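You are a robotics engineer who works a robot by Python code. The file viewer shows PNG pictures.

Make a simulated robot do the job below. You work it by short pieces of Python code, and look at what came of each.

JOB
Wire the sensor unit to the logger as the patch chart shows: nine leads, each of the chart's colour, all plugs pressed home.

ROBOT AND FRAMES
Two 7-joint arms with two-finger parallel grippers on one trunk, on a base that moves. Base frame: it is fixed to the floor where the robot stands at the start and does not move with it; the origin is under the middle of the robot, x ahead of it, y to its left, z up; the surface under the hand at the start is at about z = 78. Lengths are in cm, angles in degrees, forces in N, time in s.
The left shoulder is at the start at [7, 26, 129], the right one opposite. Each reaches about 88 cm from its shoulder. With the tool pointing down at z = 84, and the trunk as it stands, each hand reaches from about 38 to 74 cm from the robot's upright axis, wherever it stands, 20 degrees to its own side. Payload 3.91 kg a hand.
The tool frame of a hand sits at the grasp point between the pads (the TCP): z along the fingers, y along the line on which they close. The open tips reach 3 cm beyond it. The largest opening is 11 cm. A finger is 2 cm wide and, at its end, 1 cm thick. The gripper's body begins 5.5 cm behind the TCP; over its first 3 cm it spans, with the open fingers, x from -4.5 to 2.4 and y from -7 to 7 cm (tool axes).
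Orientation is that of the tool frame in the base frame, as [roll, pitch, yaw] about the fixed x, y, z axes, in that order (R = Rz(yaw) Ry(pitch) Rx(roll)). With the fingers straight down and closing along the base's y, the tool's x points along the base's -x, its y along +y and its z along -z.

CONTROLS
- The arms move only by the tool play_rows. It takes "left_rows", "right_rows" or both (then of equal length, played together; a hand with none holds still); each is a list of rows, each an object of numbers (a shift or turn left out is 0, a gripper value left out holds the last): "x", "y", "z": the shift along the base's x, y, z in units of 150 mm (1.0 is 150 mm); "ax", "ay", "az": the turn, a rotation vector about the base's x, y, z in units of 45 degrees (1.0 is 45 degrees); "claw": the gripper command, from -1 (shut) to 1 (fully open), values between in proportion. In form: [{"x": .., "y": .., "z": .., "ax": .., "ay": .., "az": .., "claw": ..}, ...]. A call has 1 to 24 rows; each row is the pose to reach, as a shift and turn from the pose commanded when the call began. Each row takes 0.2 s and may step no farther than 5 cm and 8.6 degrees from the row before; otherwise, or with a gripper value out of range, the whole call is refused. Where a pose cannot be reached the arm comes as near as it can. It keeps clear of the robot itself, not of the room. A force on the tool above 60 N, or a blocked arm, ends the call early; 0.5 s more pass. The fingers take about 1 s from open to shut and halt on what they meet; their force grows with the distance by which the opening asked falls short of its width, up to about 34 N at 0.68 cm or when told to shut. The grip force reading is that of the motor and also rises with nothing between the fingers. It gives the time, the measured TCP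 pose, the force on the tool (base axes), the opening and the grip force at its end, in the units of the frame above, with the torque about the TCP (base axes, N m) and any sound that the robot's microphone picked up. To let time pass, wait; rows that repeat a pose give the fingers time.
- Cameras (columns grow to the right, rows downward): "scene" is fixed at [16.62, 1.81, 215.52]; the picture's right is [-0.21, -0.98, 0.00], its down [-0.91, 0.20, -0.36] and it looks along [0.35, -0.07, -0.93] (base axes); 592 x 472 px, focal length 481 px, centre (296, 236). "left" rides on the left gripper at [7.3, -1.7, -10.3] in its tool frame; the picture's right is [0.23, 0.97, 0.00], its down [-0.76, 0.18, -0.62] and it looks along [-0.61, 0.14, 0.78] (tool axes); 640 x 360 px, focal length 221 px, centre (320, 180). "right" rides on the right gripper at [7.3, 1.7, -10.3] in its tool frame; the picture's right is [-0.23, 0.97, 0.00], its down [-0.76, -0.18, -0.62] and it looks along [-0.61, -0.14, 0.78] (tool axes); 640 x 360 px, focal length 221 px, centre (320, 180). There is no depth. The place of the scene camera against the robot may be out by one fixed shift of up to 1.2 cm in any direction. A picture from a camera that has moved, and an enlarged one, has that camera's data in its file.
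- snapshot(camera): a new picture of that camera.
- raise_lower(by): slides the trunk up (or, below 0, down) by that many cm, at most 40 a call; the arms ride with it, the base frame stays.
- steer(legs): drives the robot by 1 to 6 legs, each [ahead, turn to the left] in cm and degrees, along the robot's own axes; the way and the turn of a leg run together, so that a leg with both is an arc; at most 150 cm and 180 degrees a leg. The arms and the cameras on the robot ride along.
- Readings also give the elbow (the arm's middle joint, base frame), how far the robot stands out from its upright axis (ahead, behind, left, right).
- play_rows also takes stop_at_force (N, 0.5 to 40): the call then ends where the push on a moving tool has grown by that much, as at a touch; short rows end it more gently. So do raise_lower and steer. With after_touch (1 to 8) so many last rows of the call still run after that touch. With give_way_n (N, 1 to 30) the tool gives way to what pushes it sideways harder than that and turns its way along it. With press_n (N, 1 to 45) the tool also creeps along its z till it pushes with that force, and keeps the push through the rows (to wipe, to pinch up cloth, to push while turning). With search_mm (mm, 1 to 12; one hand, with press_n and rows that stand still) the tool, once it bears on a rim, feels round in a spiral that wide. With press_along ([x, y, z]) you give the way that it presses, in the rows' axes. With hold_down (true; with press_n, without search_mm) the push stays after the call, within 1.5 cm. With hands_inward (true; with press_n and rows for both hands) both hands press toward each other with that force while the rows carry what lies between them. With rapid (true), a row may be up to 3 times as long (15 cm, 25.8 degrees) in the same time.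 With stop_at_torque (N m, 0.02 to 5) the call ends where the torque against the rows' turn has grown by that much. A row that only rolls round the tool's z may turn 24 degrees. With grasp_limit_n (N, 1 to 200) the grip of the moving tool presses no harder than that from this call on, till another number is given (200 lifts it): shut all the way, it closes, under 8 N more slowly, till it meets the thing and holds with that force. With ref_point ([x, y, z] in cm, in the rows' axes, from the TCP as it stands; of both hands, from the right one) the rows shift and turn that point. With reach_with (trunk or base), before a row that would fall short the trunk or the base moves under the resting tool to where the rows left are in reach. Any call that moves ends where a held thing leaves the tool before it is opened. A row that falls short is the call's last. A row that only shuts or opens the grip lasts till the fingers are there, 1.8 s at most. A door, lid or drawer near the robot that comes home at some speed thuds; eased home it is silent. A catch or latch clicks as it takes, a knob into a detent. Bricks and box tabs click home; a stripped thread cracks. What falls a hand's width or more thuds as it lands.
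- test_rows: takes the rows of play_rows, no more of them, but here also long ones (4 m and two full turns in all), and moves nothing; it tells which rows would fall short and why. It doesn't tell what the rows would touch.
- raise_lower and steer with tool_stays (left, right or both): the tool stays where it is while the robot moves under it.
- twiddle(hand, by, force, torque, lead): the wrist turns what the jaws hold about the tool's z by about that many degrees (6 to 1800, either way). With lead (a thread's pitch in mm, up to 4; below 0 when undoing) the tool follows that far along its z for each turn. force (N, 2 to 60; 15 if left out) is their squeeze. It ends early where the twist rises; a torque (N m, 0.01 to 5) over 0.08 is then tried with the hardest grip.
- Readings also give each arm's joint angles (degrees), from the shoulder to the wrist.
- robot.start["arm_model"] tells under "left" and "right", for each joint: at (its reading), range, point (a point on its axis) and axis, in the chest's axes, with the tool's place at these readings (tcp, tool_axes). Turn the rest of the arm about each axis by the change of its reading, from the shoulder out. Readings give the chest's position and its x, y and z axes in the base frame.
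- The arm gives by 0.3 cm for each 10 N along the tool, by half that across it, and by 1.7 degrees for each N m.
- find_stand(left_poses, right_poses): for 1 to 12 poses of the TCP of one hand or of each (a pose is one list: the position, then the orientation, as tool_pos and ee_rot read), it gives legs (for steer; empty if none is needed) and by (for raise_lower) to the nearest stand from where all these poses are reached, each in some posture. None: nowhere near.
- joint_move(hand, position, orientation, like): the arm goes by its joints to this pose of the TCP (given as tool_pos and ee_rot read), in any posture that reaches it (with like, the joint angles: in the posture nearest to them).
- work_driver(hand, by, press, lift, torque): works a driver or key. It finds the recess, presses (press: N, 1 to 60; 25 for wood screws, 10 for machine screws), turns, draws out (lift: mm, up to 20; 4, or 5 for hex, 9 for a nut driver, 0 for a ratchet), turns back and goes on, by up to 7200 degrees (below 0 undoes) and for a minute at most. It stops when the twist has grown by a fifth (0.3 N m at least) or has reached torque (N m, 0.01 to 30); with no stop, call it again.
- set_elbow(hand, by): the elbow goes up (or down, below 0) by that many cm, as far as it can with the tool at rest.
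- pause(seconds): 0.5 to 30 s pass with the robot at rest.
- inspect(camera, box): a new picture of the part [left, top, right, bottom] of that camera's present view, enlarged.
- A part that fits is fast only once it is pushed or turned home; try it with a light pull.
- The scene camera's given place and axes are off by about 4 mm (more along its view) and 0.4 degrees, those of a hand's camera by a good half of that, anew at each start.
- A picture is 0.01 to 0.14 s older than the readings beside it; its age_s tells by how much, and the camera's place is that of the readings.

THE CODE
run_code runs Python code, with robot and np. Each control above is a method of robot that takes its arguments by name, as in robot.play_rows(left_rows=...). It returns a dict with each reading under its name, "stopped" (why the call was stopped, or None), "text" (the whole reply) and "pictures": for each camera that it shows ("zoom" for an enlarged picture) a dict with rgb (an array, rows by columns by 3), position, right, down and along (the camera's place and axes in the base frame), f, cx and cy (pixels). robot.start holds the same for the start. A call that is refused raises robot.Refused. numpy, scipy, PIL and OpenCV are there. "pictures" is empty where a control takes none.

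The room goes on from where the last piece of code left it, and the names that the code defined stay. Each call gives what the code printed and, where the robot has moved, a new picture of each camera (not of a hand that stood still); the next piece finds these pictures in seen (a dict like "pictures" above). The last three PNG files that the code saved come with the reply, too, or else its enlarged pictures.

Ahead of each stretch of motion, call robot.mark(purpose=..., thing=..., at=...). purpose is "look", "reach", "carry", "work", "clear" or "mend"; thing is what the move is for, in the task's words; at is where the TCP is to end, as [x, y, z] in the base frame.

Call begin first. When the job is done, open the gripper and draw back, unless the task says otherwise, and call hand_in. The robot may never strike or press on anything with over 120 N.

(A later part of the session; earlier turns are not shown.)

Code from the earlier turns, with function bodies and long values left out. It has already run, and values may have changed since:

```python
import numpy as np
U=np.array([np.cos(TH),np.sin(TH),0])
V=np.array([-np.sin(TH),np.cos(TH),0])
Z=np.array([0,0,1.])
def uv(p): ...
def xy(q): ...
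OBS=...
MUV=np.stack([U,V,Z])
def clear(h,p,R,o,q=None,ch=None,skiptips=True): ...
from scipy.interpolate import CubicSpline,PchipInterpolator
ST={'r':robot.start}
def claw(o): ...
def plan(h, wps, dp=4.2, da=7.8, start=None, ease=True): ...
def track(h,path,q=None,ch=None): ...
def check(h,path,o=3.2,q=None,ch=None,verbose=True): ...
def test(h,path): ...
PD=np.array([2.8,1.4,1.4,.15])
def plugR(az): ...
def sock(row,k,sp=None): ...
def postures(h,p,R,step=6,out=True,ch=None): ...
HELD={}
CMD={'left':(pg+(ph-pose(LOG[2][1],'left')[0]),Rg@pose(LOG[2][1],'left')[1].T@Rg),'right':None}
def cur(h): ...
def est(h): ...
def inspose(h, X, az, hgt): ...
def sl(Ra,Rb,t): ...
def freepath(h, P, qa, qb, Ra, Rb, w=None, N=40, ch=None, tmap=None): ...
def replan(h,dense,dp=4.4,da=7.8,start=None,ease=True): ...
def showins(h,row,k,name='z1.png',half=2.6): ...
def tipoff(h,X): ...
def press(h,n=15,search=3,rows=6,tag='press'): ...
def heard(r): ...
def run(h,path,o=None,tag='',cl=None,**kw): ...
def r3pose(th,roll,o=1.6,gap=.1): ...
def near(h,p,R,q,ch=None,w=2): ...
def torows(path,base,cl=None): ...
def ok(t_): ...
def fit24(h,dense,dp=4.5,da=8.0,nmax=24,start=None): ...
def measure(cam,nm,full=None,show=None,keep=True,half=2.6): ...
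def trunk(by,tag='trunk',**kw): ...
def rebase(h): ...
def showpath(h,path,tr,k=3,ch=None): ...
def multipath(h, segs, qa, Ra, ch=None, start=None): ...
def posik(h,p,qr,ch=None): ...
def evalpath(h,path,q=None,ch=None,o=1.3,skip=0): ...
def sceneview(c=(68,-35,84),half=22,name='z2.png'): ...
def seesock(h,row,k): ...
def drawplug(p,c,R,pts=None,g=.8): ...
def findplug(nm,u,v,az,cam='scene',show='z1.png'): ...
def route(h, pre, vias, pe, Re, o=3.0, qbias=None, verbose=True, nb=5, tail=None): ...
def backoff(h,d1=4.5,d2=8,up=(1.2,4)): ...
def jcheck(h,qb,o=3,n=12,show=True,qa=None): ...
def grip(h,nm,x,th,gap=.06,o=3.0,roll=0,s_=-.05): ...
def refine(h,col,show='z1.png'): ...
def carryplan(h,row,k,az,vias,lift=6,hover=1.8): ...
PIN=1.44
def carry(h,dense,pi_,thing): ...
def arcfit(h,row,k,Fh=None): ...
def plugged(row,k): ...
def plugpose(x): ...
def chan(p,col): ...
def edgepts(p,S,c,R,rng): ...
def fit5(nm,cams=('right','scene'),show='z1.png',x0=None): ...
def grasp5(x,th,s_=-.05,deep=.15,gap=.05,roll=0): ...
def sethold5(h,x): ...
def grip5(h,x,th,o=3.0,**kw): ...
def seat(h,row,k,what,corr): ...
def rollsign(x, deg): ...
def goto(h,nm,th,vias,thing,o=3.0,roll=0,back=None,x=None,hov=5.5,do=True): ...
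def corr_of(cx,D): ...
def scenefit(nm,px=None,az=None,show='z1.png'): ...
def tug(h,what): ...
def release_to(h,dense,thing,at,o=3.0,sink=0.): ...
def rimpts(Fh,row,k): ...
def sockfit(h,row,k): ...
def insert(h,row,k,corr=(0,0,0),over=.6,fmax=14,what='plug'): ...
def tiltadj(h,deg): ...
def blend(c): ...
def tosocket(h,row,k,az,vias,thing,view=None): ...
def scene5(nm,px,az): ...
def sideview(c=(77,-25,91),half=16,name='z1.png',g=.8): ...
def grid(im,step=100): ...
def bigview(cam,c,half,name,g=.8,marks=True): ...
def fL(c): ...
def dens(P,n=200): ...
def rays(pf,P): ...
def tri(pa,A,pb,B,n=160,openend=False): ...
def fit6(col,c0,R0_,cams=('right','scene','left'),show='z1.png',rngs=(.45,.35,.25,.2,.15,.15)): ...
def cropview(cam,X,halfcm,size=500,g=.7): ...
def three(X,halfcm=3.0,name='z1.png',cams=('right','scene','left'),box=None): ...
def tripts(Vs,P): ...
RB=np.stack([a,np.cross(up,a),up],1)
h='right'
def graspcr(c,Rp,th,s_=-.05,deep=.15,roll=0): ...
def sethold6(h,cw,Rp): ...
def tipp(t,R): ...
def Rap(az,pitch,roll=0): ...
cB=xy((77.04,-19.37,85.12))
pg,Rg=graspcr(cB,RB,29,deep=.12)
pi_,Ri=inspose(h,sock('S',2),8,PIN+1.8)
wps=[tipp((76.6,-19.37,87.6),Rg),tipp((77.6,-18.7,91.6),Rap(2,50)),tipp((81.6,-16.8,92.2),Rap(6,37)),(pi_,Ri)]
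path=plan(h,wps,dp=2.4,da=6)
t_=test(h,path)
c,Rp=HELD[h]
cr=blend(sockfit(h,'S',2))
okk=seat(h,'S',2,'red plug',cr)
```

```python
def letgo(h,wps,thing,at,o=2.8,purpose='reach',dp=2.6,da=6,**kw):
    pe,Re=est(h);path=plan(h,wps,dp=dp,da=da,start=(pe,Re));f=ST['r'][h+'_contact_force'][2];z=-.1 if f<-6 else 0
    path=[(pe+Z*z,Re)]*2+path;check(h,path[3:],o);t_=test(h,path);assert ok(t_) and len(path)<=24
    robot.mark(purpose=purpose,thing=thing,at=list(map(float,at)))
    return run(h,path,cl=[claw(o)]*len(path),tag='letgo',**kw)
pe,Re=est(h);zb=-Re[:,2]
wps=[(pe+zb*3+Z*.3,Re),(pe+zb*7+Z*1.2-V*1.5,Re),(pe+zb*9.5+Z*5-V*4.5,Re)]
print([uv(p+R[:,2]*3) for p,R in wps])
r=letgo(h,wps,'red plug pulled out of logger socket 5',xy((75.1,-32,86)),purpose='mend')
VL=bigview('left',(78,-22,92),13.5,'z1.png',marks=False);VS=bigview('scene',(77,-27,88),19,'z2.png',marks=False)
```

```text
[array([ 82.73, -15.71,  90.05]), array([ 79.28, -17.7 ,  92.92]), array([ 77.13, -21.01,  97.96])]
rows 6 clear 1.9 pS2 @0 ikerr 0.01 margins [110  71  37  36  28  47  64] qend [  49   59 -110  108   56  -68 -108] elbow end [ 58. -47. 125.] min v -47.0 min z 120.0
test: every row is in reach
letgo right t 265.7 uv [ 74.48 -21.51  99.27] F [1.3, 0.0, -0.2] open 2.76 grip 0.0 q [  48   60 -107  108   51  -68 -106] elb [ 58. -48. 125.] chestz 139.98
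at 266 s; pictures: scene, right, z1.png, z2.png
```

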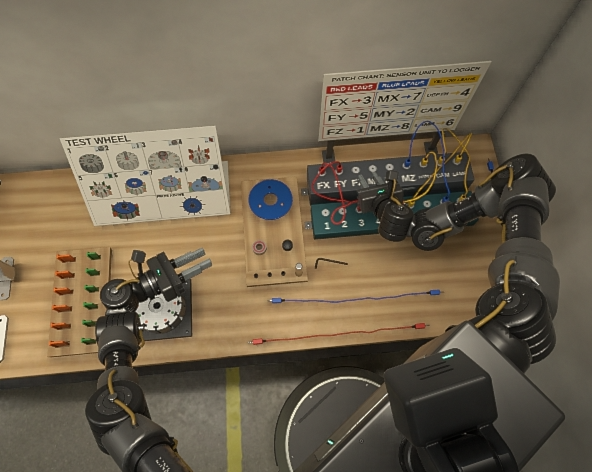

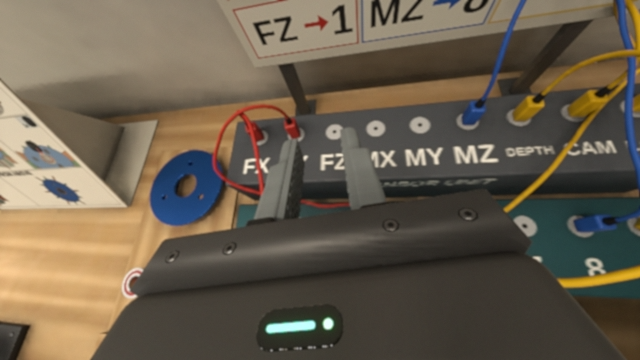

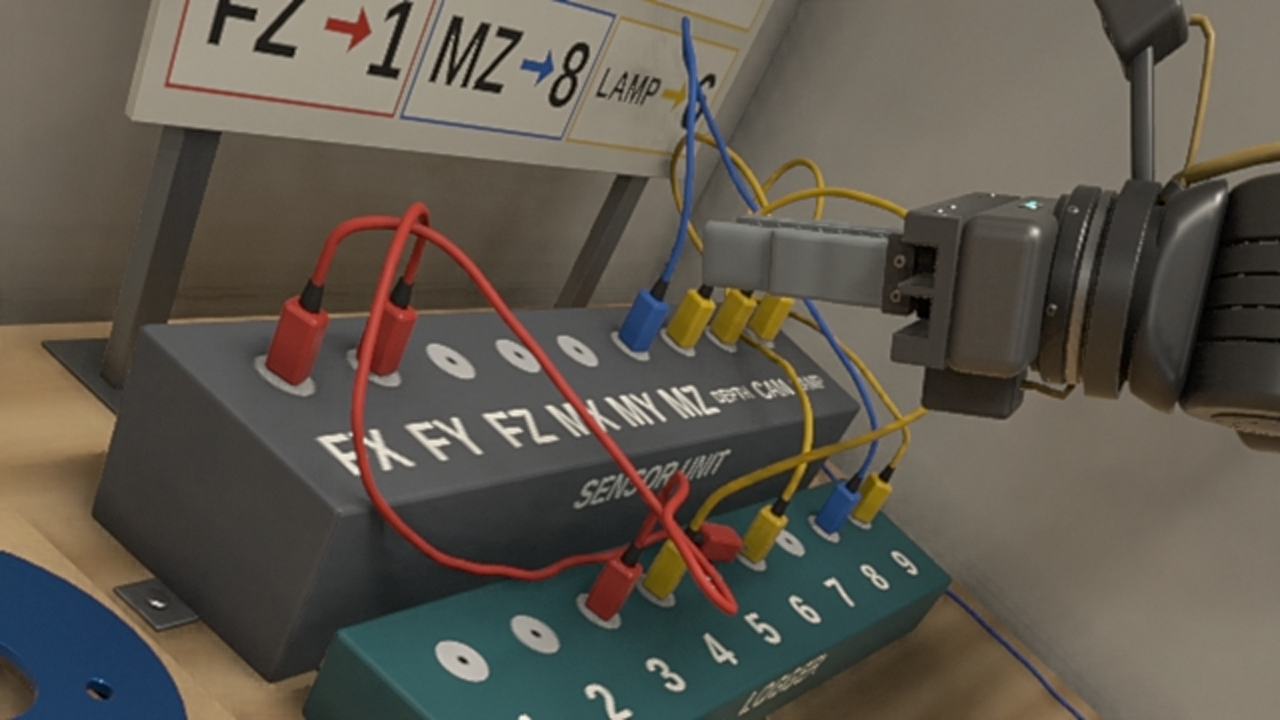

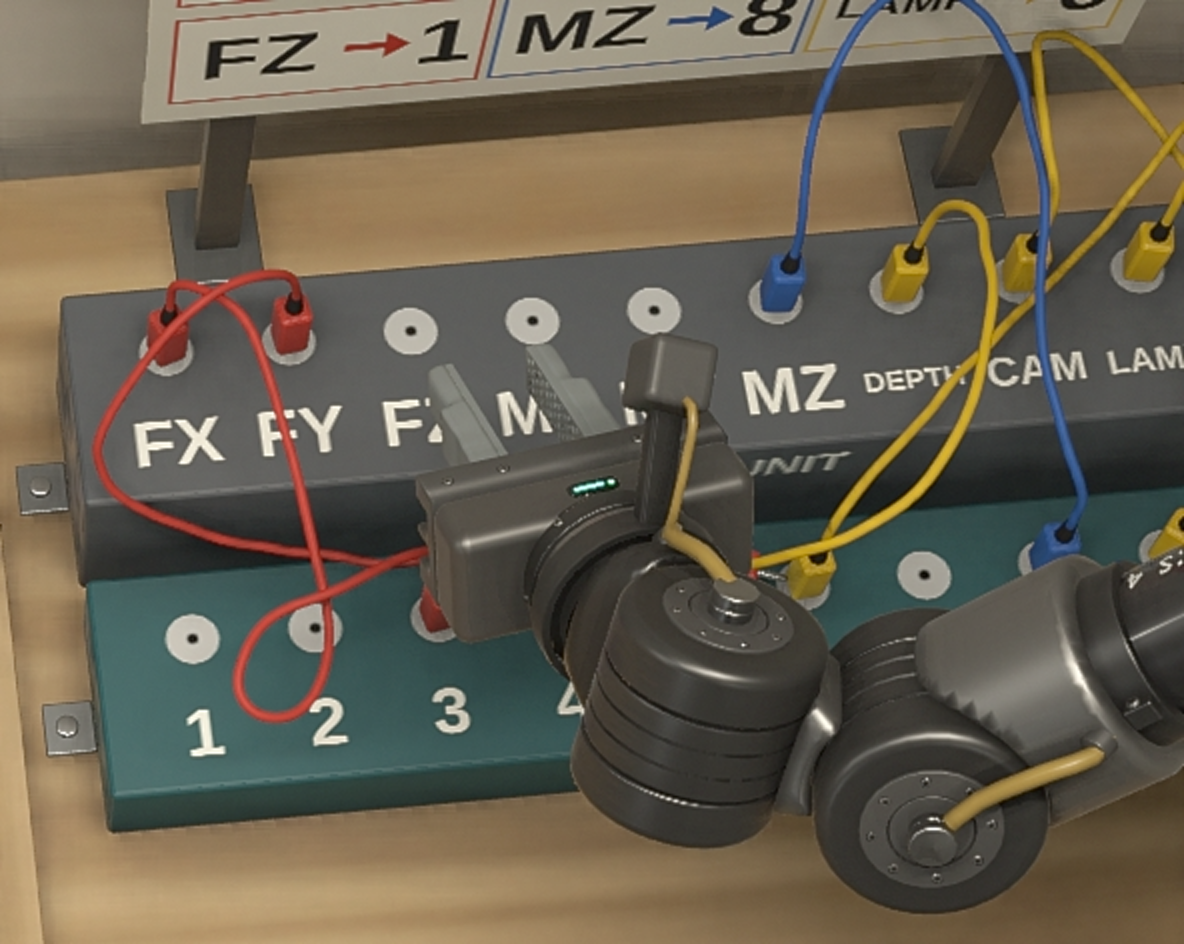

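```python
def bpz(v,p,z):
    o,D=rays(v,np.array([p],float));return o+D[0]*(z-o[2])/D[0,2]
A1=bpz(VS,(696,556),83.25);A2=bpz(VS,(756,572),83.25);A3=bpz(VS,(790,581),83.2);print(uv(A1),uv(A2),uv(A3))
a=A3-A1;a[2]=0;a/=np.linalg.norm(a);azA=np.degrees(np.arctan2(a@V,a@U));cA=(A1+A2)/2;RA=plugR(azA);print(azA,uv(cA))
Vs=three(cA,halfcm=3.2,box=(cA,RA),name='z1.png',cams=('scene','left'))
for th in(20,25,30):
    pg,Rg=graspcr(cA,RA,th,deep=.1);print(th,uv(pg),clear(h,pg,Rg,2.6),[ (np.round(x[0]).astype(int).tolist(),np.round(x[1]).tolist(),round(x[2])) for x in postures(h,pg,Rg,10,out=False)[:4]])
    HELD[h]=(Rg.T@(cA-pg),Rg.T@RA)
    for az in(-10,0,10):
        pi_,Ri=inspose(h,sock('L',5),az,0);print('   az',az,clear(h,pi_,Ri,1.3),[ (np.round(x[0]).astype(int).tolist(),np.round(x[1]).tolist(),round(x[2])) for x in postures(h,pi_,Ri,10,out=False)[:2]])
```

```text
[ 75.2  -31.65  83.25] [ 74.22 -34.04  83.25] [ 73.7 -35.4  83.2]
-111.86903571157482 [ 74.71 -32.85  83.25]
20 [ 75.11 -31.85  85.97] (np.float64(0.15797985667433068), 'logger') [([65, 8, 113, 49, 59, 14, -2], [59.0, -18.0, 123.0], 25), ([70, 9, 125, 54, 49, 21, -12], [60.0, -18.0, 125.0], 22), ([70, 37, -128, 49, -60, 13, -102], [63.0, -31.0, 127.0], 19), ([28, 20, -3, 49, 60, -96, 78], [50.0, -30.0, 110.0], 19)]
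   az -10 (np.float64(0.38587970034028274), 'logger') [([-6, 25, -30, 78, 60, -27, -142], [35.0, -44.0, 105.0], 24), ([-9, 16, -13, 80, 50, -19, -152], [31.0, -41.0, 103.0], 20)]
   az 0 (np.float64(0.38587970034028274), 'logger') [([-12, 27, -22, 81, 47, -19, -142], [33.0, -47.0, 106.0], 30), ([-6, 35, -41, 79, 57, -26, -132], [38.0, -49.0, 108.0], 27)]
   az 10 (np.float64(0.38587970034028274), 'logger') [([-12, 37, -32, 81, 44, -16, -132], [37.0, -51.0, 109.0], 40), ([-16, 28, -15, 83, 33, -10, -142], [32.0, -49.0, 107.0], 30)]
25 [ 75.2  -31.62  85.87] (np.float64(0.07477758355045694), 'sensor') [([66, 9, 119, 44, 55, 25, -2], [59.0, -19.0, 124.0], 28), ([32, 19, -7, 40, 62, -95, 78], [52.0, -29.0, 111.0], 20), ([63, 10, 108, 38, 64, 18, 8], [59.0, -20.0, 122.0], 20), ([70, 10, 129, 49, 45, 30, -12], [60.0, -19.0, 125.0], 18)]
   az -10 (np.float64(0.41926453408953535), 'logger') [([-6, 28, -30, 82, 57, -34, -142], [36.0, -45.0, 106.0], 27), ([-9, 19, -13, 84, 48, -27, -152], [32.0, -43.0, 104.0], 20)]
   az 0 (np.float64(0.41926453408953535), 'logger') [([-7, 37, -38, 84, 51, -32, -132], [38.0, -50.0, 109.0], 33), ([-12, 29, -21, 86, 42, -26, -142], [34.0, -48.0, 106.0], 30)]
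   az 10 (np.float64(0.41926453408953535), 'logger') [([-13, 39, -29, 85, 39, -22, -132], [37.0, -52.0, 110.0], 40), ([-6, 46, -49, 84, 49, -28, -122], [42.0, -53.0, 112.0], 35)]
30 [ 75.29 -31.41  85.75] (np.float64(-0.03127705715209572), 'sensor') [([63, 13, 119, 30, 61, 34, 8], [59.0, -22.0, 122.0], 23), ([38, 17, -8, 29, 62, -89, 78], [53.0, -26.0, 113.0], 22), ([66, 11, 126, 38, 52, 37, -2], [59.0, -20.0, 123.0], 21), ([34, 20, -12, 37, 53, -96, 88], [52.0, -28.0, 112.0], 19)]
   az -10 (np.float64(0.4595469173417541), 'logger') [([-7, 29, -27, 86, 52, -40, -142], [36.0, -46.0, 106.0], 30), ([38, 49, -117, 86, 56, -74, -82], [55.0, -44.0, 118.0], 28)]
   az 0 (np.float64(0.4595469173417541), 'logger') [([-9, 38, -33, 88, 44, -37, -132], [38.0, -51.0, 109.0], 40), ([-2, 45, -51, 87, 51, -43, -122], [43.0, -51.0, 112.0], 33)]
   az 10 (np.float64(0.4595469173417541), 'logger') [([-8, 47, -43, 88, 40, -32, -122], [42.0, -54.0, 113.0], 44), ([-15, 39, -24, 89, 31, -27, -132], [37.0, -53.0, 110.0], 40)]
at 266 s; pictures: z1.png
```

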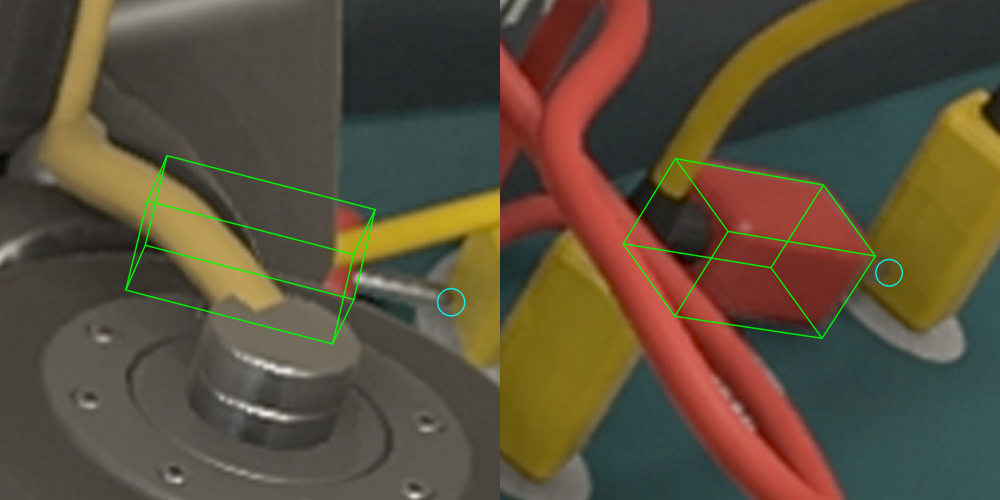

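```python
plugged('S',2)
for th in(22,26):
  for roll in(-12,-8,0,8,12):
    pg,Rg=graspcr(cA,RA,th,deep=.0,roll=roll);ps=postures(h,pg,Rg,10,out=False)
    print(th,roll,(Rg[:,2]@MUV.T).round(2),[ (round(clear(h,pg+Z*dz,Rg,2.5)[0],2),clear(h,pg+Z*dz,Rg,2.5)[1]) for dz in(0,.5)],[ (np.round(x[0]).astype(int).tolist(),round(x[2])) for x in ps[:4]])
```

```text
22 -12 [-0.32 -0.28 -0.91] [(np.float64(-0.43), 'sensor'), (np.float64(-0.21), 'sensor')] [([39, 20, 4, 28, 49, -95, 78], 20), ([35, 21, 3, 36, 39, -99, 88], 16), ([33, 24, 19, 39, -33, -100, 148], 15), ([32, 22, 6, 41, 27, -101, 98], 14)]
22 -8 [-0.26 -0.3  -0.92] [(np.float64(-0.24), 'sensor'), (np.float64(-0.06), 'sensor')] [([40, 18, 4, 27, 61, -89, 68], 23), ([35, 20, 1, 36, 53, -96, 78], 19), ([65, 20, 131, 28, 61, 37, -2], 16), ([32, 21, 1, 42, 42, -100, 88], 15)]
22 0 [-0.14 -0.35 -0.93] [(np.float64(0.22), 'sensor'), (np.float64(0.29), 'sensor')] [([66, 8, 115, 47, 58, 18, -2], 26), ([70, 9, 127, 52, 47, 24, -12], 20), ([30, 20, -5, 46, 61, -96, 78], 19), ([62, 8, 102, 42, 67, 9, 8], 17)]
22 8 [-0.02 -0.4  -0.92] [(np.float64(-0.08), 'logger'), (np.float64(0.42), 'logger')] [([65, 0, 111, 60, 51, 10, -2], 23), ([59, -1, 97, 56, 61, 2, 8], 22), ([70, 2, 125, 63, 39, 16, -12], 22), ([24, 21, -10, 57, 59, -96, 88], 19)]
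22 12 [ 0.04 -0.42 -0.91] [(np.float64(-0.23), 'logger'), (np.float64(0.27), 'logger')] [([70, 0, 125, 67, 34, 14, -12], 22), ([69, 39, -122, 59, -63, -6, -92], 21), ([22, 21, -13, 59, 63, -94, 88], 21), ([65, -3, 112, 64, 46, 8, -2], 20)]
26 -12 [-0.34 -0.34 -0.88] [(np.float64(-0.49), 'sensor'), (np.float64(-0.25), 'sensor')] [([39, 20, 0, 28, 40, -96, 88], 19), ([35, 25, 13, 34, -30, -99, 148], 16), ([35, 22, 1, 35, 29, -100, 98], 15), ([33, 24, 12, 38, -19, -101, 138], 14)]
26 -8 [-0.28 -0.36 -0.89] [(np.float64(-0.31), 'sensor'), (np.float64(-0.11), 'sensor')] [([39, 19, -1, 27, 53, -92, 78], 23), ([35, 20, -3, 35, 44, -98, 88], 17), ([32, 21, -2, 41, 33, -100, 98], 15), ([33, 25, 14, 38, -39, -99, 158], 14)]
26 0 [-0.16 -0.41 -0.9 ] [(np.float64(0.1), 'sensor'), (np.float64(0.21), 'sensor')] [([66, 10, 120, 44, 55, 27, -2], 27), ([33, 19, -8, 39, 62, -94, 78], 21), ([63, 10, 110, 37, 64, 21, 8], 20), ([70, 10, 130, 49, 44, 32, -12], 17)]
26 8 [-0.05 -0.45 -0.89] [(np.float64(-0.15), 'logger'), (np.float64(0.35), 'logger')] [([66, 1, 115, 56, 48, 19, -2], 24), ([61, 1, 102, 52, 58, 11, 8], 24), ([70, 3, 127, 60, 36, 24, -12], 20), ([27, 21, -15, 50, 61, -96, 88], 19)]
26 12 [ 0.01 -0.48 -0.88] [(np.float64(-0.3), 'logger'), (np.float64(0.2), 'logger')] [([66, -2, 115, 61, 43, 16, -2], 21), ([61, -3, 102, 57, 54, 9, 8], 20), ([55, -3, 86, 53, 64, 0, 18], 20), ([71, 0, 128, 64, 31, 21, -12], 19)]
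at 266 s; pictures: none, as the robot has not moved
```

```python
pg,Rg=graspcr(cA,RA,24,deep=.03,roll=4);print(clear(h,pg,Rg,2.5),clear(h,pg+Z*.4,Rg,2.5),[ (np.round(x[0]).astype(int).tolist(),round(x[2])) for x in postures(h,pg,Rg,6,out=False)[:10]])
hov=pg+Z*5.0
dense=route(h,[],[xy((74.5,-27,101))],pg+Z*11,Rg,o=2.5,tail=[(pg+Z*z,Rg) for z in(9,7,5)])
path=replan(h,dense,3.5,7.8);tr=check(h,path,2.5);t_=test(h,path+[(pg,Rg)])
for (p,R),t in zip(path,tr): print(uv(p+R[:,2]*3).round(1),uv(p+R@[8,1.8,-11]).round(0),np.round(t[0]).astype(int))
```

```text
(np.float64(0.007302081019929574), 'logger') (np.float64(0.40730208101993526), 'logger') [([67, 5, 117, 53, 51, 19, -4], 28), ([64, 4, 110, 50, 57, 15, 2], 27), ([69, 6, 124, 56, 44, 23, -10], 23), ([61, 4, 101, 47, 63, 9, 8], 21), ([29, 20, -9, 47, 64, -95, 80], 20), ([69, 35, -127, 47, -64, 9, -100], 20), ([27, 21, -10, 50, 58, -97, 86], 18), ([26, 22, -9, 53, 52, -98, 92], 17), ([24, 22, -8, 55, 45, -99, 98], 16), ([72, 7, 131, 58, 37, 25, -16], 16)]
turn cost 45 rows 16 margin 1 err 0.0 elbow v -52 z 126 clear 1.8 sensor [  70   42 -111   56  -76   -4 -103]
joint cost 42 rows 17 margin 3 err 0.0 elbow v -56 z 126 clear 1.8 sensor [  71   42 -114   56  -75   -2 -102]
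joint cost 67 rows 38 margin 1 err 0.0 elbow v -51 z 103 clear 1.8 sensor [59  0 82 55 77 -5  9]
rows 18 clear 1.8 sensor @17 ikerr 0.00 margins [90 65 33 31  4 50 63] qend [  71   42 -114   56  -75   -2 -102] elbow end [ 64. -34. 129.] min v -56.0 min z 126.0
test: every row is in reach
[ 77.1 -21.4  98.3] [ 69. -24. 112.] [  49   62 -108  109   51  -65 -109]
[ 77.  -22.1  98.7] [ 70. -25. 113.] [  50   66 -108  111   42  -60 -108]
[ 76.8 -22.9  98.9] [ 70. -25. 113.] [  52   70 -108  113   31  -55 -106]
[ 76.6 -23.7  99. ] [ 71. -26. 114.] [  55   74 -108  113   21  -49 -105]
[ 76.4 -24.6  99. ] [ 71. -26. 114.] [  59   77 -107  113    9  -42 -103]
[ 76.2 -25.4  98.9] [ 72. -27. 115.] [  63   79 -106  112   -3  -36 -102]
[ 76.1 -26.3  98.6] [ 73. -27. 115.] [  66   80 -105  110  -15  -29 -100]
[ 75.9 -27.1  98.2] [ 75. -26. 114.] [  70   79 -104  107  -26  -23 -100]
[ 75.6 -27.8  97.8] [ 76. -26. 114.] [  73   77 -103  104  -37  -18  -99]
[ 75.4 -28.5  97.3] [ 77. -25. 113.] [  76   74 -103  100  -47  -14  -99]
[ 75.2 -29.2  96.8] [ 77. -24. 112.] [  78   70 -104   96  -55  -12  -99]
[ 75.1 -29.9  96.4] [ 78. -23. 111.] [  80   65 -105   91  -63  -10  -99]
[ 75.  -30.7  95.9] [ 79. -22. 109.] [  80   60 -107   85  -70   -8  -99]
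[ 74.9 -31.5  95.3] [ 79. -21. 107.] [  80   55 -109   79  -76   -6  -99]
[ 74.8 -32.4  94.6] [ 80. -21. 105.] [  79   49 -111   71  -80   -4  -99]
[ 74.7 -32.8  92.3] [ 81. -21. 102.] [  76   45 -113   64  -79   -3  -99]
[ 74.7 -32.8  89.4] [ 81. -21.  99.] [  73   43 -114   59  -76   -2 -101]
[ 74.7 -32.8  88.2] [ 81. -21.  98.] [  71   42 -114   56  -75   -2 -102]
at 266 s; pictures: scene
```

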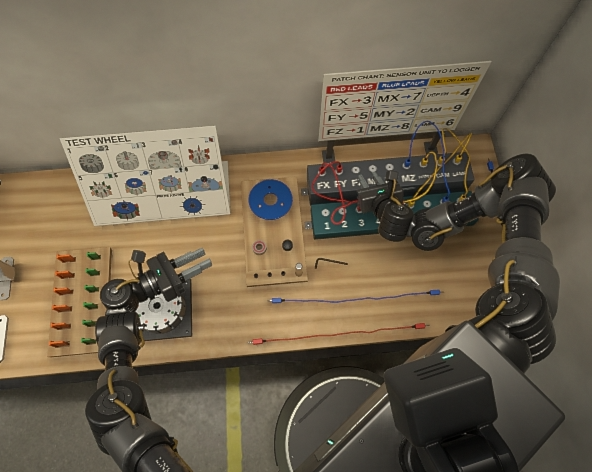

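```python
robot.mark(purpose='mend',thing='red plug pulled out of logger socket 5',at=pg.tolist())
r=run(h,path,o=2.5,tag='over')
VL=bigview('left',(76,-28,92),13.5,'z1.png',marks=False)
c2,R2=fit6('R',cA,RA,cams=('right',),rngs=(.35,.25,.2,.15,.12),show='z3.png')
Vs=three(cA,halfcm=2.6,box=(cA,RA),name='z2.png',cams=('right','scene'))
```

```text
over right t 269.8 uv [ 75.02 -31.75  90.72] F [-0.5, 0.4, -1.0] open 2.61 grip 0.0 q [  74   40 -122   56  -71    3 -100] elb [ 64. -32. 130.] chestz 139.87
centre [ 74.8  -32.31  83.84] pin dir [-0.29 -0.95 -0.05] y [ 0.95 -0.3   0.1 ] up [-0.11 -0.02  0.99] res [('right', 43, np.float64(0.008))]
at 270 s; pictures: scene, right, z1.png, z3.png, z2.png
```

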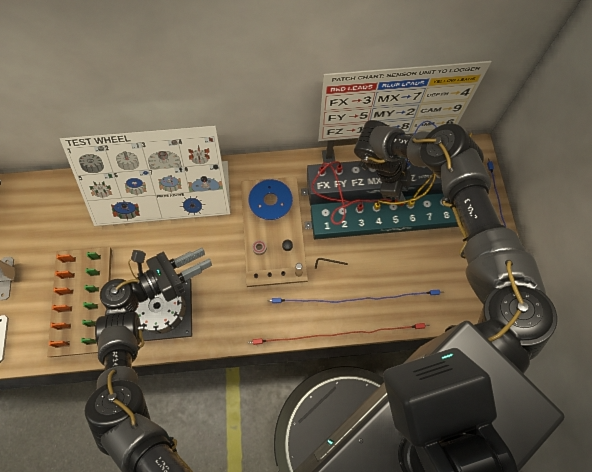

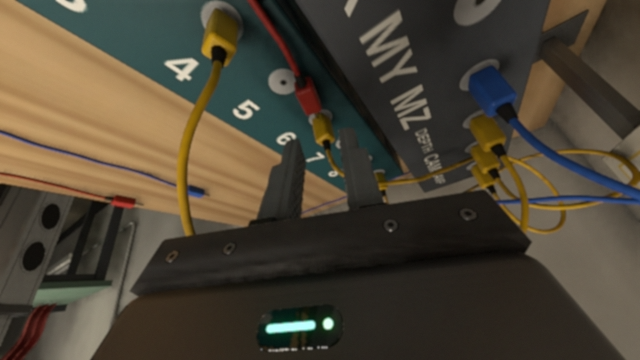

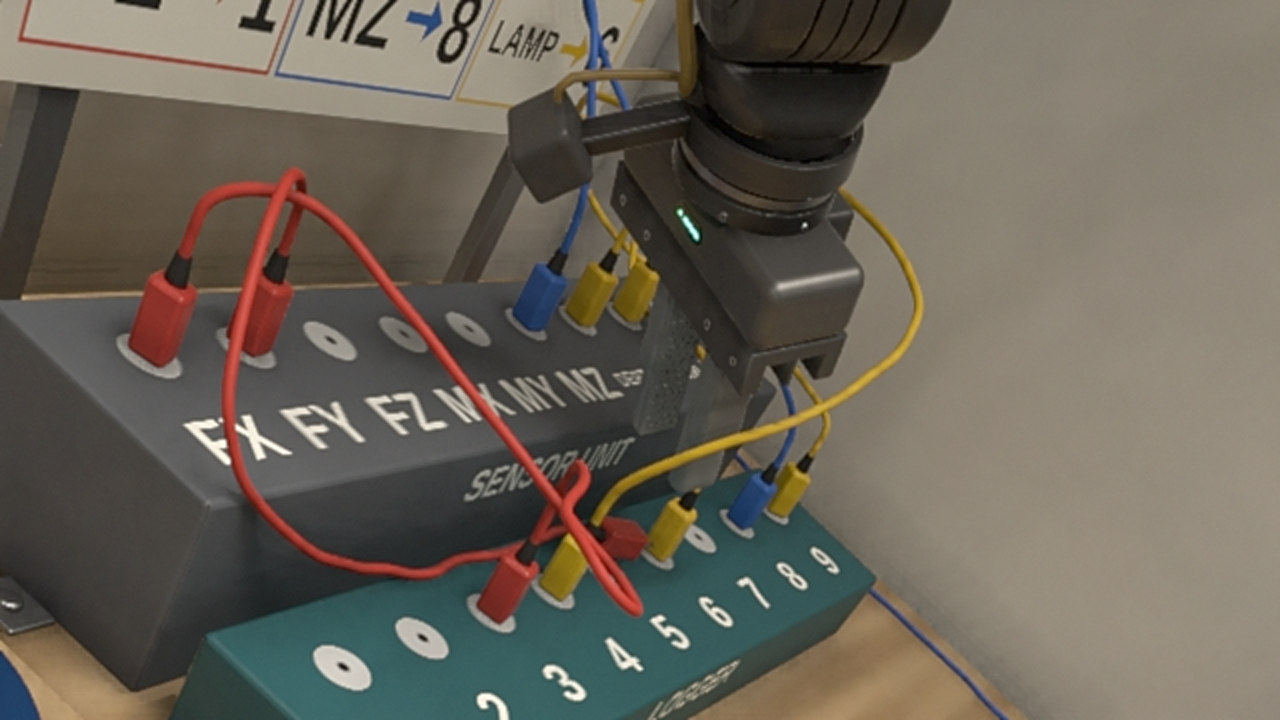

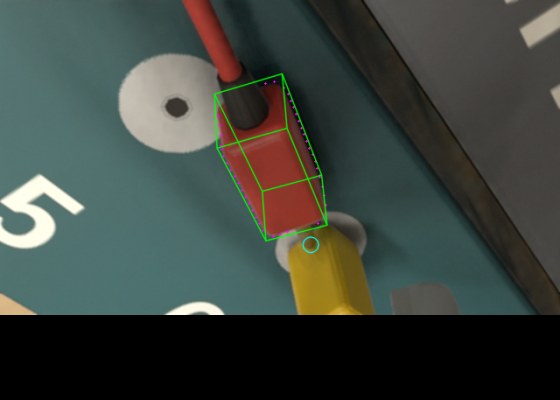

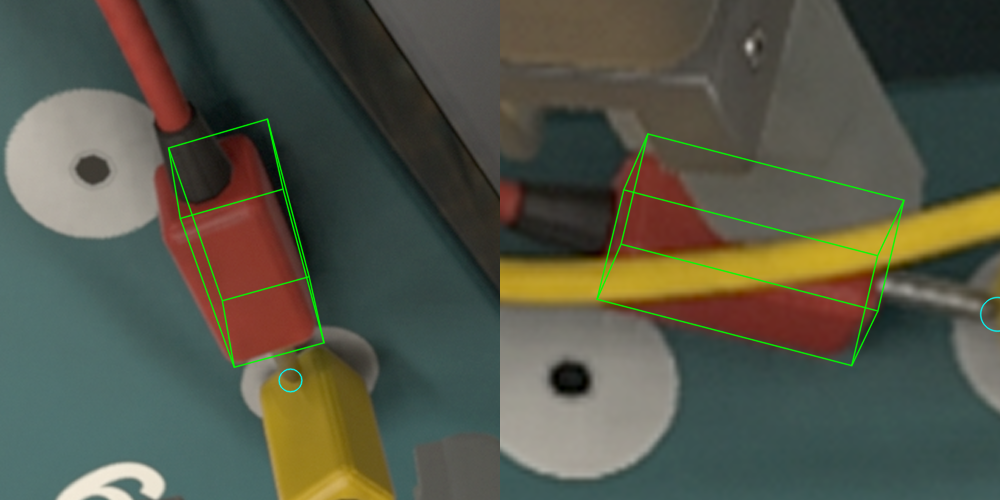

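```python
Xr=tripts(Vs,[(207,180),(115,219)]);Xp=tripts(Vs,[(291,372),(487,310)])
a=Xp-Xr;print(np.linalg.norm(a));a/=np.linalg.norm(a);print(a@MUV.T)
up=Z-a*(Z@a);up/=np.linalg.norm(up);RA=np.stack([a,np.cross(up,a),up],1);cA=Xr+a*PD[0]/2;print(uv(cA))
c2,R2=fit6('R',cA,RA,cams=('right','scene'),rngs=(.2,.15,.12,.12),show='z3.png')
Vs=three(cA,halfcm=2.8,box=(cA,RA),name='z2.png')
sockfit(h,'L',5)
```

```text
[ 75.05 -31.41  83.53] miss [0.02, 0.02]
[ 73.82 -35.19  83.19] miss [0.0, 0.0]
3.9867373987516936
[-0.31 -0.95 -0.08]
[ 74.63 -32.69  83.42]
centre [ 74.82 -32.29  83.88] pin dir [-0.29 -0.95 -0.07] y [ 0.95 -0.3   0.09] up [-0.11 -0.04  0.99] res [('right', 44, np.float64(0.007)), ('scene', 8, np.float64(0.36))]
  socket L5 seen - model [-0.05 -0.02  0.    1.11] from [(4, 18), (5, 34), (6, 21), (7, 16)]
at 270 s; pictures: z3.png, z2.png
```

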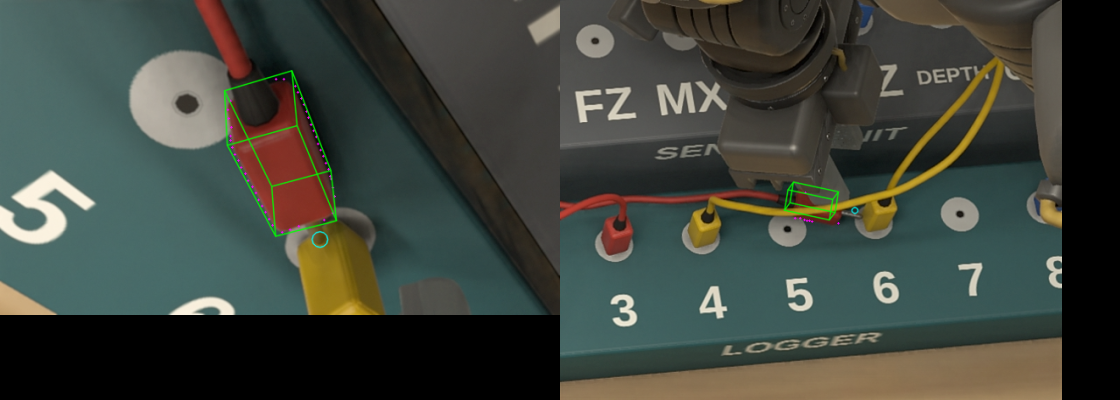

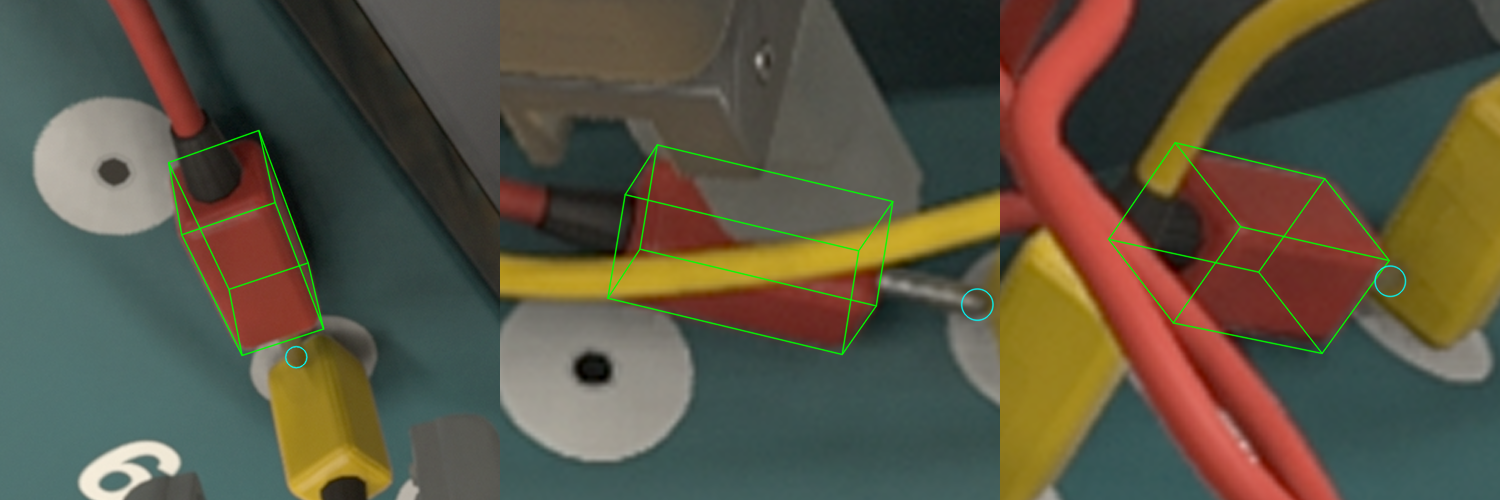

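```python
cA=cA-Z*.04
pg,Rg=graspcr(cA,RA,25,deep=.12,roll=3);print(clear(h,pg,Rg,2.6),clear(h,pg+Z*.5,Rg,2.6))
low=(pg+np.array([[i,j,3] for i in(-1,1) for j in(-2.3,2.3)])@Rg.T)[:,2].min();print('lowest',low)
if low<82.63: pg=pg-Rg[:,2]*(82.63-low)/-Rg[2,2]
rebase(h);path=plan(h,[(pg+Z*1.8,Rg),(pg,Rg)],dp=1.8,da=5);check(h,path,2.6);t_=test(h,path);assert ok(t_)
r=run(h,path+[(pg,Rg)]*3,cl=[claw(2.6)]*(len(path)+1)+[-1,-1],tag='grip');sethold6(h,cA,RA)
refine(h,'R',show='z3.png')
VL=bigview('left',(76,-28,92),13.5,'z1.png',marks=False)
```

```text
(np.float64(0.1477345709543556), 'logger') (np.float64(0.5967410790344378), 'sensor')
lowest 82.79773457095436
rows 4 clear 0.1 logger @3 ikerr 0.01 margins [ 97  63  25  52  15 112  69] qend [  69   40 -122   54  -62    3 -103] elbow end [ 63. -33. 127.] min v -34.0 min z 127.0
test: every row is in reach
grip right t 272.0 uv [ 74.95 -31.59  85.99] F [0.3, -0.2, 0.6] open 1.3 grip 34.4 q [  69   39 -122   52  -63    4 -104] elb [ 63. -32. 127.] chestz 139.87
held c [-0.09  0.    2.91] tilt 25.9
edges [(1, -0.35, np.float64(0.0)), (1, -0.25, np.float64(0.0)), (1, 0.25, np.float64(-0.02)), (1, 0.35, np.float64(-0.2)), (-1, -0.42, np.float64(0.02)), (-1, 0.42, np.float64(0.07))]
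shift along -0.02 up -0.02 (size 0.01) c [-0.06  0.    2.92]
at 272 s; pictures: scene, right, z3.png, z1.png
```

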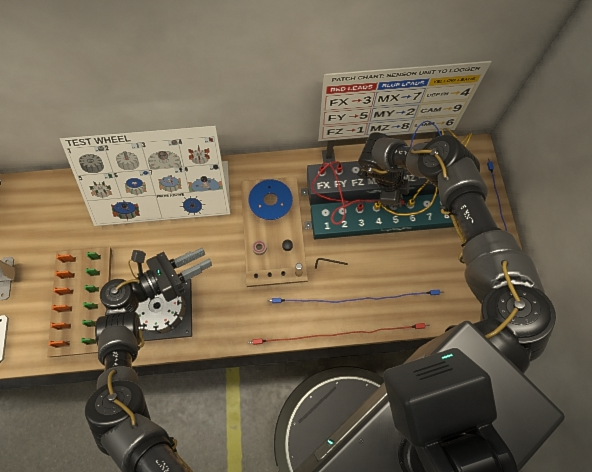

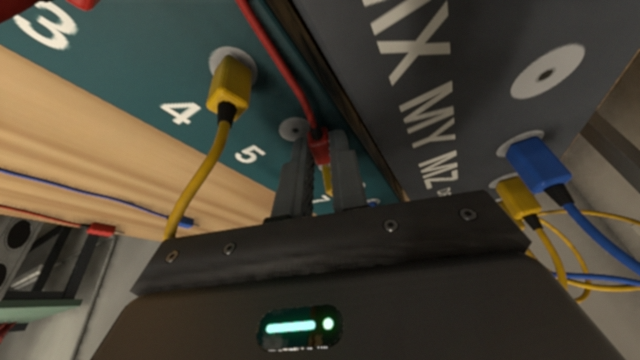

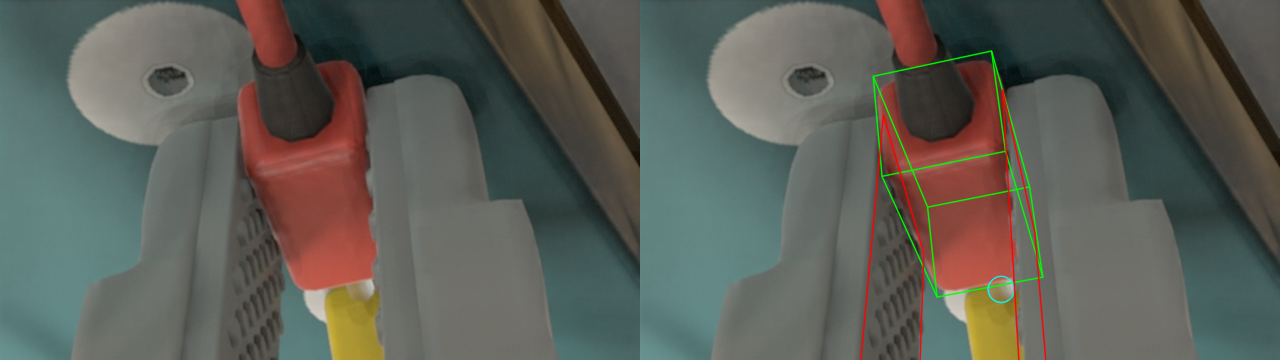

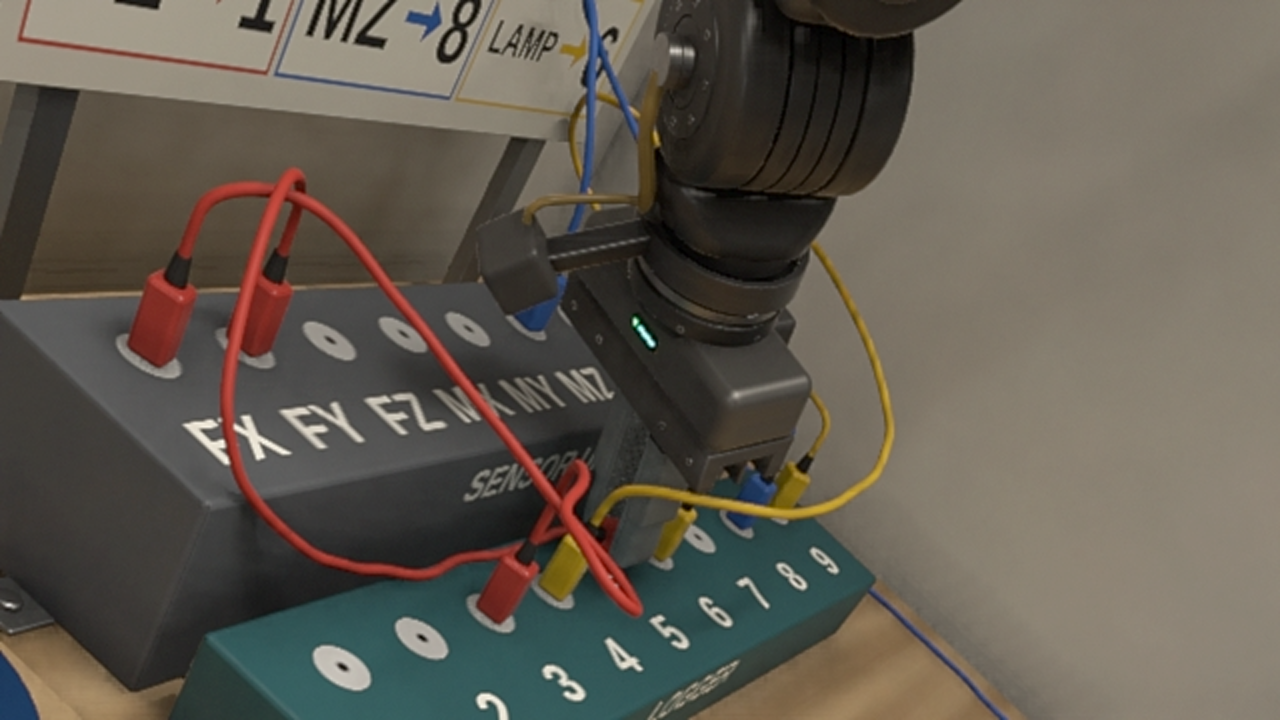

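```python
p0,R0_=cur(h);tip0=uv(p0+R0_[:,2]*3);res={}
for az in(-10,-3,5):
    pi_,Ri=inspose(h,sock('L',5),az,PIN+1.8);print('az',az,'seat',clear(h,*inspose(h,sock('L',5),az,0),1.3),[(np.round(x[0]).astype(int).tolist(),round(x[2])) for x in postures(h,pi_,Ri,10,out=False)[:7]])
    tipE=uv(pi_+Ri[:,2]*3)
    T=np.array([tip0,tip0+[0,.6,2],(74.2,-31.2,87.6),(73.9,-31,88.3),tipE]);fp=PchipInterpolator([0,.1,.25,.6,1],T)
    dense=[]
    for t in np.linspace(0,1,61)[1:]:
        R=sl(R0_,Ri,np.clip((t-.1)/.88,0,1));dense.append((xy(fp(t))-R[:,2]*3,R))
    path=replan(h,dense,2.0,7.5);tr=check(h,path,1.3);res[az]=(path,pi_);t_=test(h,path+[inspose(h,sock('L',5),az,0)])
path=res[-3][0]
for (p,R),t in zip(path,track(h,path)): print(uv(p+R[:,2]*3).round(1),'body',uv(p+R@[0,0,-8]).round(0),'cam',uv(p+R@[8,1.8,-11]).round(0),np.round(t[0]).astype(int))
```

```text
az -10 seat (np.float64(0.391425147114731), 'logger') [([-9, 25, -21, 92, 55, -36, -152], 20), ([-4, 35, -40, 90, 65, -44, -142], 19), ([60, 39, -132, 90, -65, -86, 38], 15), ([60, 41, -132, 92, -55, -87, 28], 15), ([61, 43, -134, 93, -44, -87, 18], 13), ([60, 37, -134, 88, -73, -85, 48], 11), ([62, 44, -136, 94, -32, -88, 8], 11)]
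rows 18 clear 1.2 logger @0 ikerr 0.01 margins [97 63  1 40 20 29 69] qend [  54   44 -146   90   63  -86  -73] elbow end [ 59. -39. 121.] min v -49.0 min z 121.0
test: every row is in reach
az -3 seat (np.float64(0.391425147114731), 'logger') [([-11, 35, -29, 93, 52, -36, -142], 30), ([-3, 44, -49, 91, 61, -44, -132], 23), ([-14, 24, -12, 94, 41, -30, -152], 20), ([10, 50, -74, 90, 69, -52, -122], 15), ([-15, 13, 4, 95, 30, -26, -162], 10), ([25, 51, -100, 89, 75, -61, -112], 9), ([38, 50, -123, 88, 79, -69, -102], 5)]
rows 17 clear 1.2 logger @0 ikerr 0.01 margins [97 64 12 40  5 42 69] qend [  45   48 -135   88   79  -73  -95] elbow end [ 57. -43. 119.] min v -51.0 min z 119.0
test: every row is in reach
az 5 seat (np.float64(0.391425147114731), 'logger') [([-11, 44, -37, 93, 48, -34, -132], 36), ([-16, 33, -18, 94, 37, -29, -142], 30), ([1, 51, -61, 92, 58, -41, -122], 26), ([-18, 23, -2, 95, 26, -25, -152], 20), ([18, 55, -90, 90, 67, -49, -112], 17), ([35, 54, -119, 89, 73, -58, -102], 11), ([45, -13, 134, 91, -65, -47, 128], 10)]
rows 16 clear 1.2 logger @0 ikerr 0.01 margins [96 64 24 41 10 56 69] qend [  37   53 -123   89   74  -59 -101] elbow end [ 55. -47. 119.] min v -52.0 min z 119.0
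test: every row is in reach
[ 74.7 -32.3  84.3] body [ 75. -29.  95.] cam [ 80. -21.  95.] [  70   41 -121   56  -64    2 -103]
[ 74.6 -31.9  85.8] body [ 75. -28.  96.] cam [ 80. -21.  97.] [  72   44 -119   63  -64   -2  -98]
[ 74.4 -31.4  86.9] body [ 74. -29.  98.] cam [ 79. -22.  99.] [  73   49 -117   73  -62   -8  -91]
[ 74.2 -31.2  87.6] body [ 73. -29.  98.] cam [ 78. -23. 101.] [  73   54 -115   80  -59  -14  -85]
[ 74.1 -31.1  87.8] body [ 72. -30.  99.] cam [ 78. -24. 102.] [  72   57 -114   86  -54  -19  -80]
[ 74.1 -31.1  88. ] body [ 71. -30.  99.] cam [ 77. -25. 103.] [  71   61 -113   91  -50  -25  -76]
[ 74.  -31.1  88.1] body [ 70. -30.  99.] cam [ 76. -26. 103.] [  69   63 -112   95  -44  -31  -72]
[ 74.  -31.   88.2] body [ 70. -31.  98.] cam [ 75. -27. 104.] [  67   65 -112   98  -38  -37  -70]
[ 73.9 -31.   88.3] body [ 69. -31.  98.] cam [ 74. -28. 104.] [  64   67 -112  101  -30  -43  -69]
[ 73.9 -31.   88.3] body [ 68. -31.  97.] cam [ 73. -29. 104.] [  61   68 -113  103  -20  -48  -70]
[ 73.9 -31.   88.3] body [ 67. -31.  97.] cam [ 71. -30. 104.] [  58   68 -115  104   -8  -54  -72]
[ 73.9 -31.   88.2] body [ 66. -31.  96.] cam [ 70. -30. 104.] [  55   66 -117  104    8  -58  -76]
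[ 73.8 -31.   88. ] body [ 66. -31.  95.] cam [ 69. -31. 103.] [  52   64 -122  102   26  -62  -82]
[ 73.8 -30.9  87.8] body [ 65. -31.  94.] cam [ 67. -32. 103.] [  50   60 -127  100   44  -66  -87]
[ 73.8 -30.9  87.6] body [ 64. -31.  93.] cam [ 66. -32. 102.] [  48   54 -132   95   62  -69  -91]
[ 73.8 -30.9  87.4] body [ 64. -31.  92.] cam [ 65. -32. 101.] [  46   50 -135   90   75  -72  -94]
[ 73.8 -30.9  87.2] body [ 64. -30.  92.] cam [ 65. -32. 100.] [  45   48 -135   88   79  -73  -95]
at 272 s; pictures: scene
```

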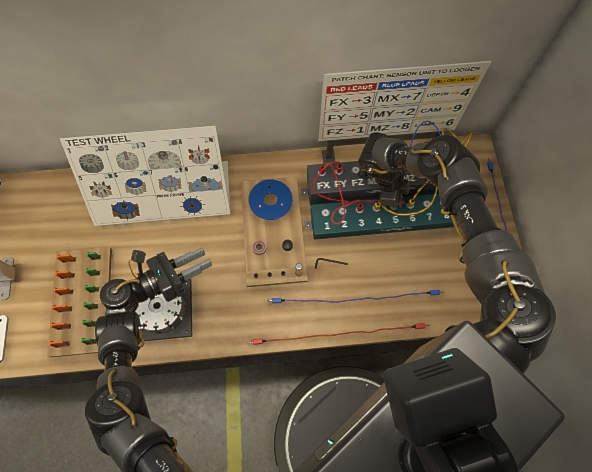

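```python
path,pi_=res[5]
robot.mark(purpose='mend',thing='red plug back to logger socket 5',at=pi_.tolist())
r=run(h,path,tag='carry')
refine(h,'R',show='z3.png');cr=blend(sockfit(h,'L',5));print(cr);showins(h,'L',5,'z2.png')
VL=bigview('left',(72,-28,92),13.5,'z1.png',marks=False)
```

```text
carry right t 275.6 uv [ 70.92 -31.16  88.63] F [0.0, 0.1, -0.5] open 1.29 grip 34.1 q [  36   54 -120   90   72  -58 -101] elb [ 55. -48. 119.] chestz 139.86
edges [(1, -0.35, np.float64(0.03)), (1, -0.25, np.float64(0.02)), (1, 0.25, np.float64(0.01)), (1, 0.35, np.float64(-0.2)), (-1, -0.42, np.float64(0.02)), (-1, 0.42, np.float64(0.04))]
shift along -0.01 up -0.00 (size 0.02) c [-0.04  0.    2.91]
  socket L5 seen - model [ 0.11  0.03 -0.13  1.11] from [(3, 27), (4, 16), (5, 29), (6, 35), (7, 37)]
[ 0.02  0.03 -0.02]
tip - socket [-0.16 -0.02  1.84] axis [-0.02 -0.   -1.  ]
at 276 s; pictures: scene, right, z3.png, z2.png, z1.png
```

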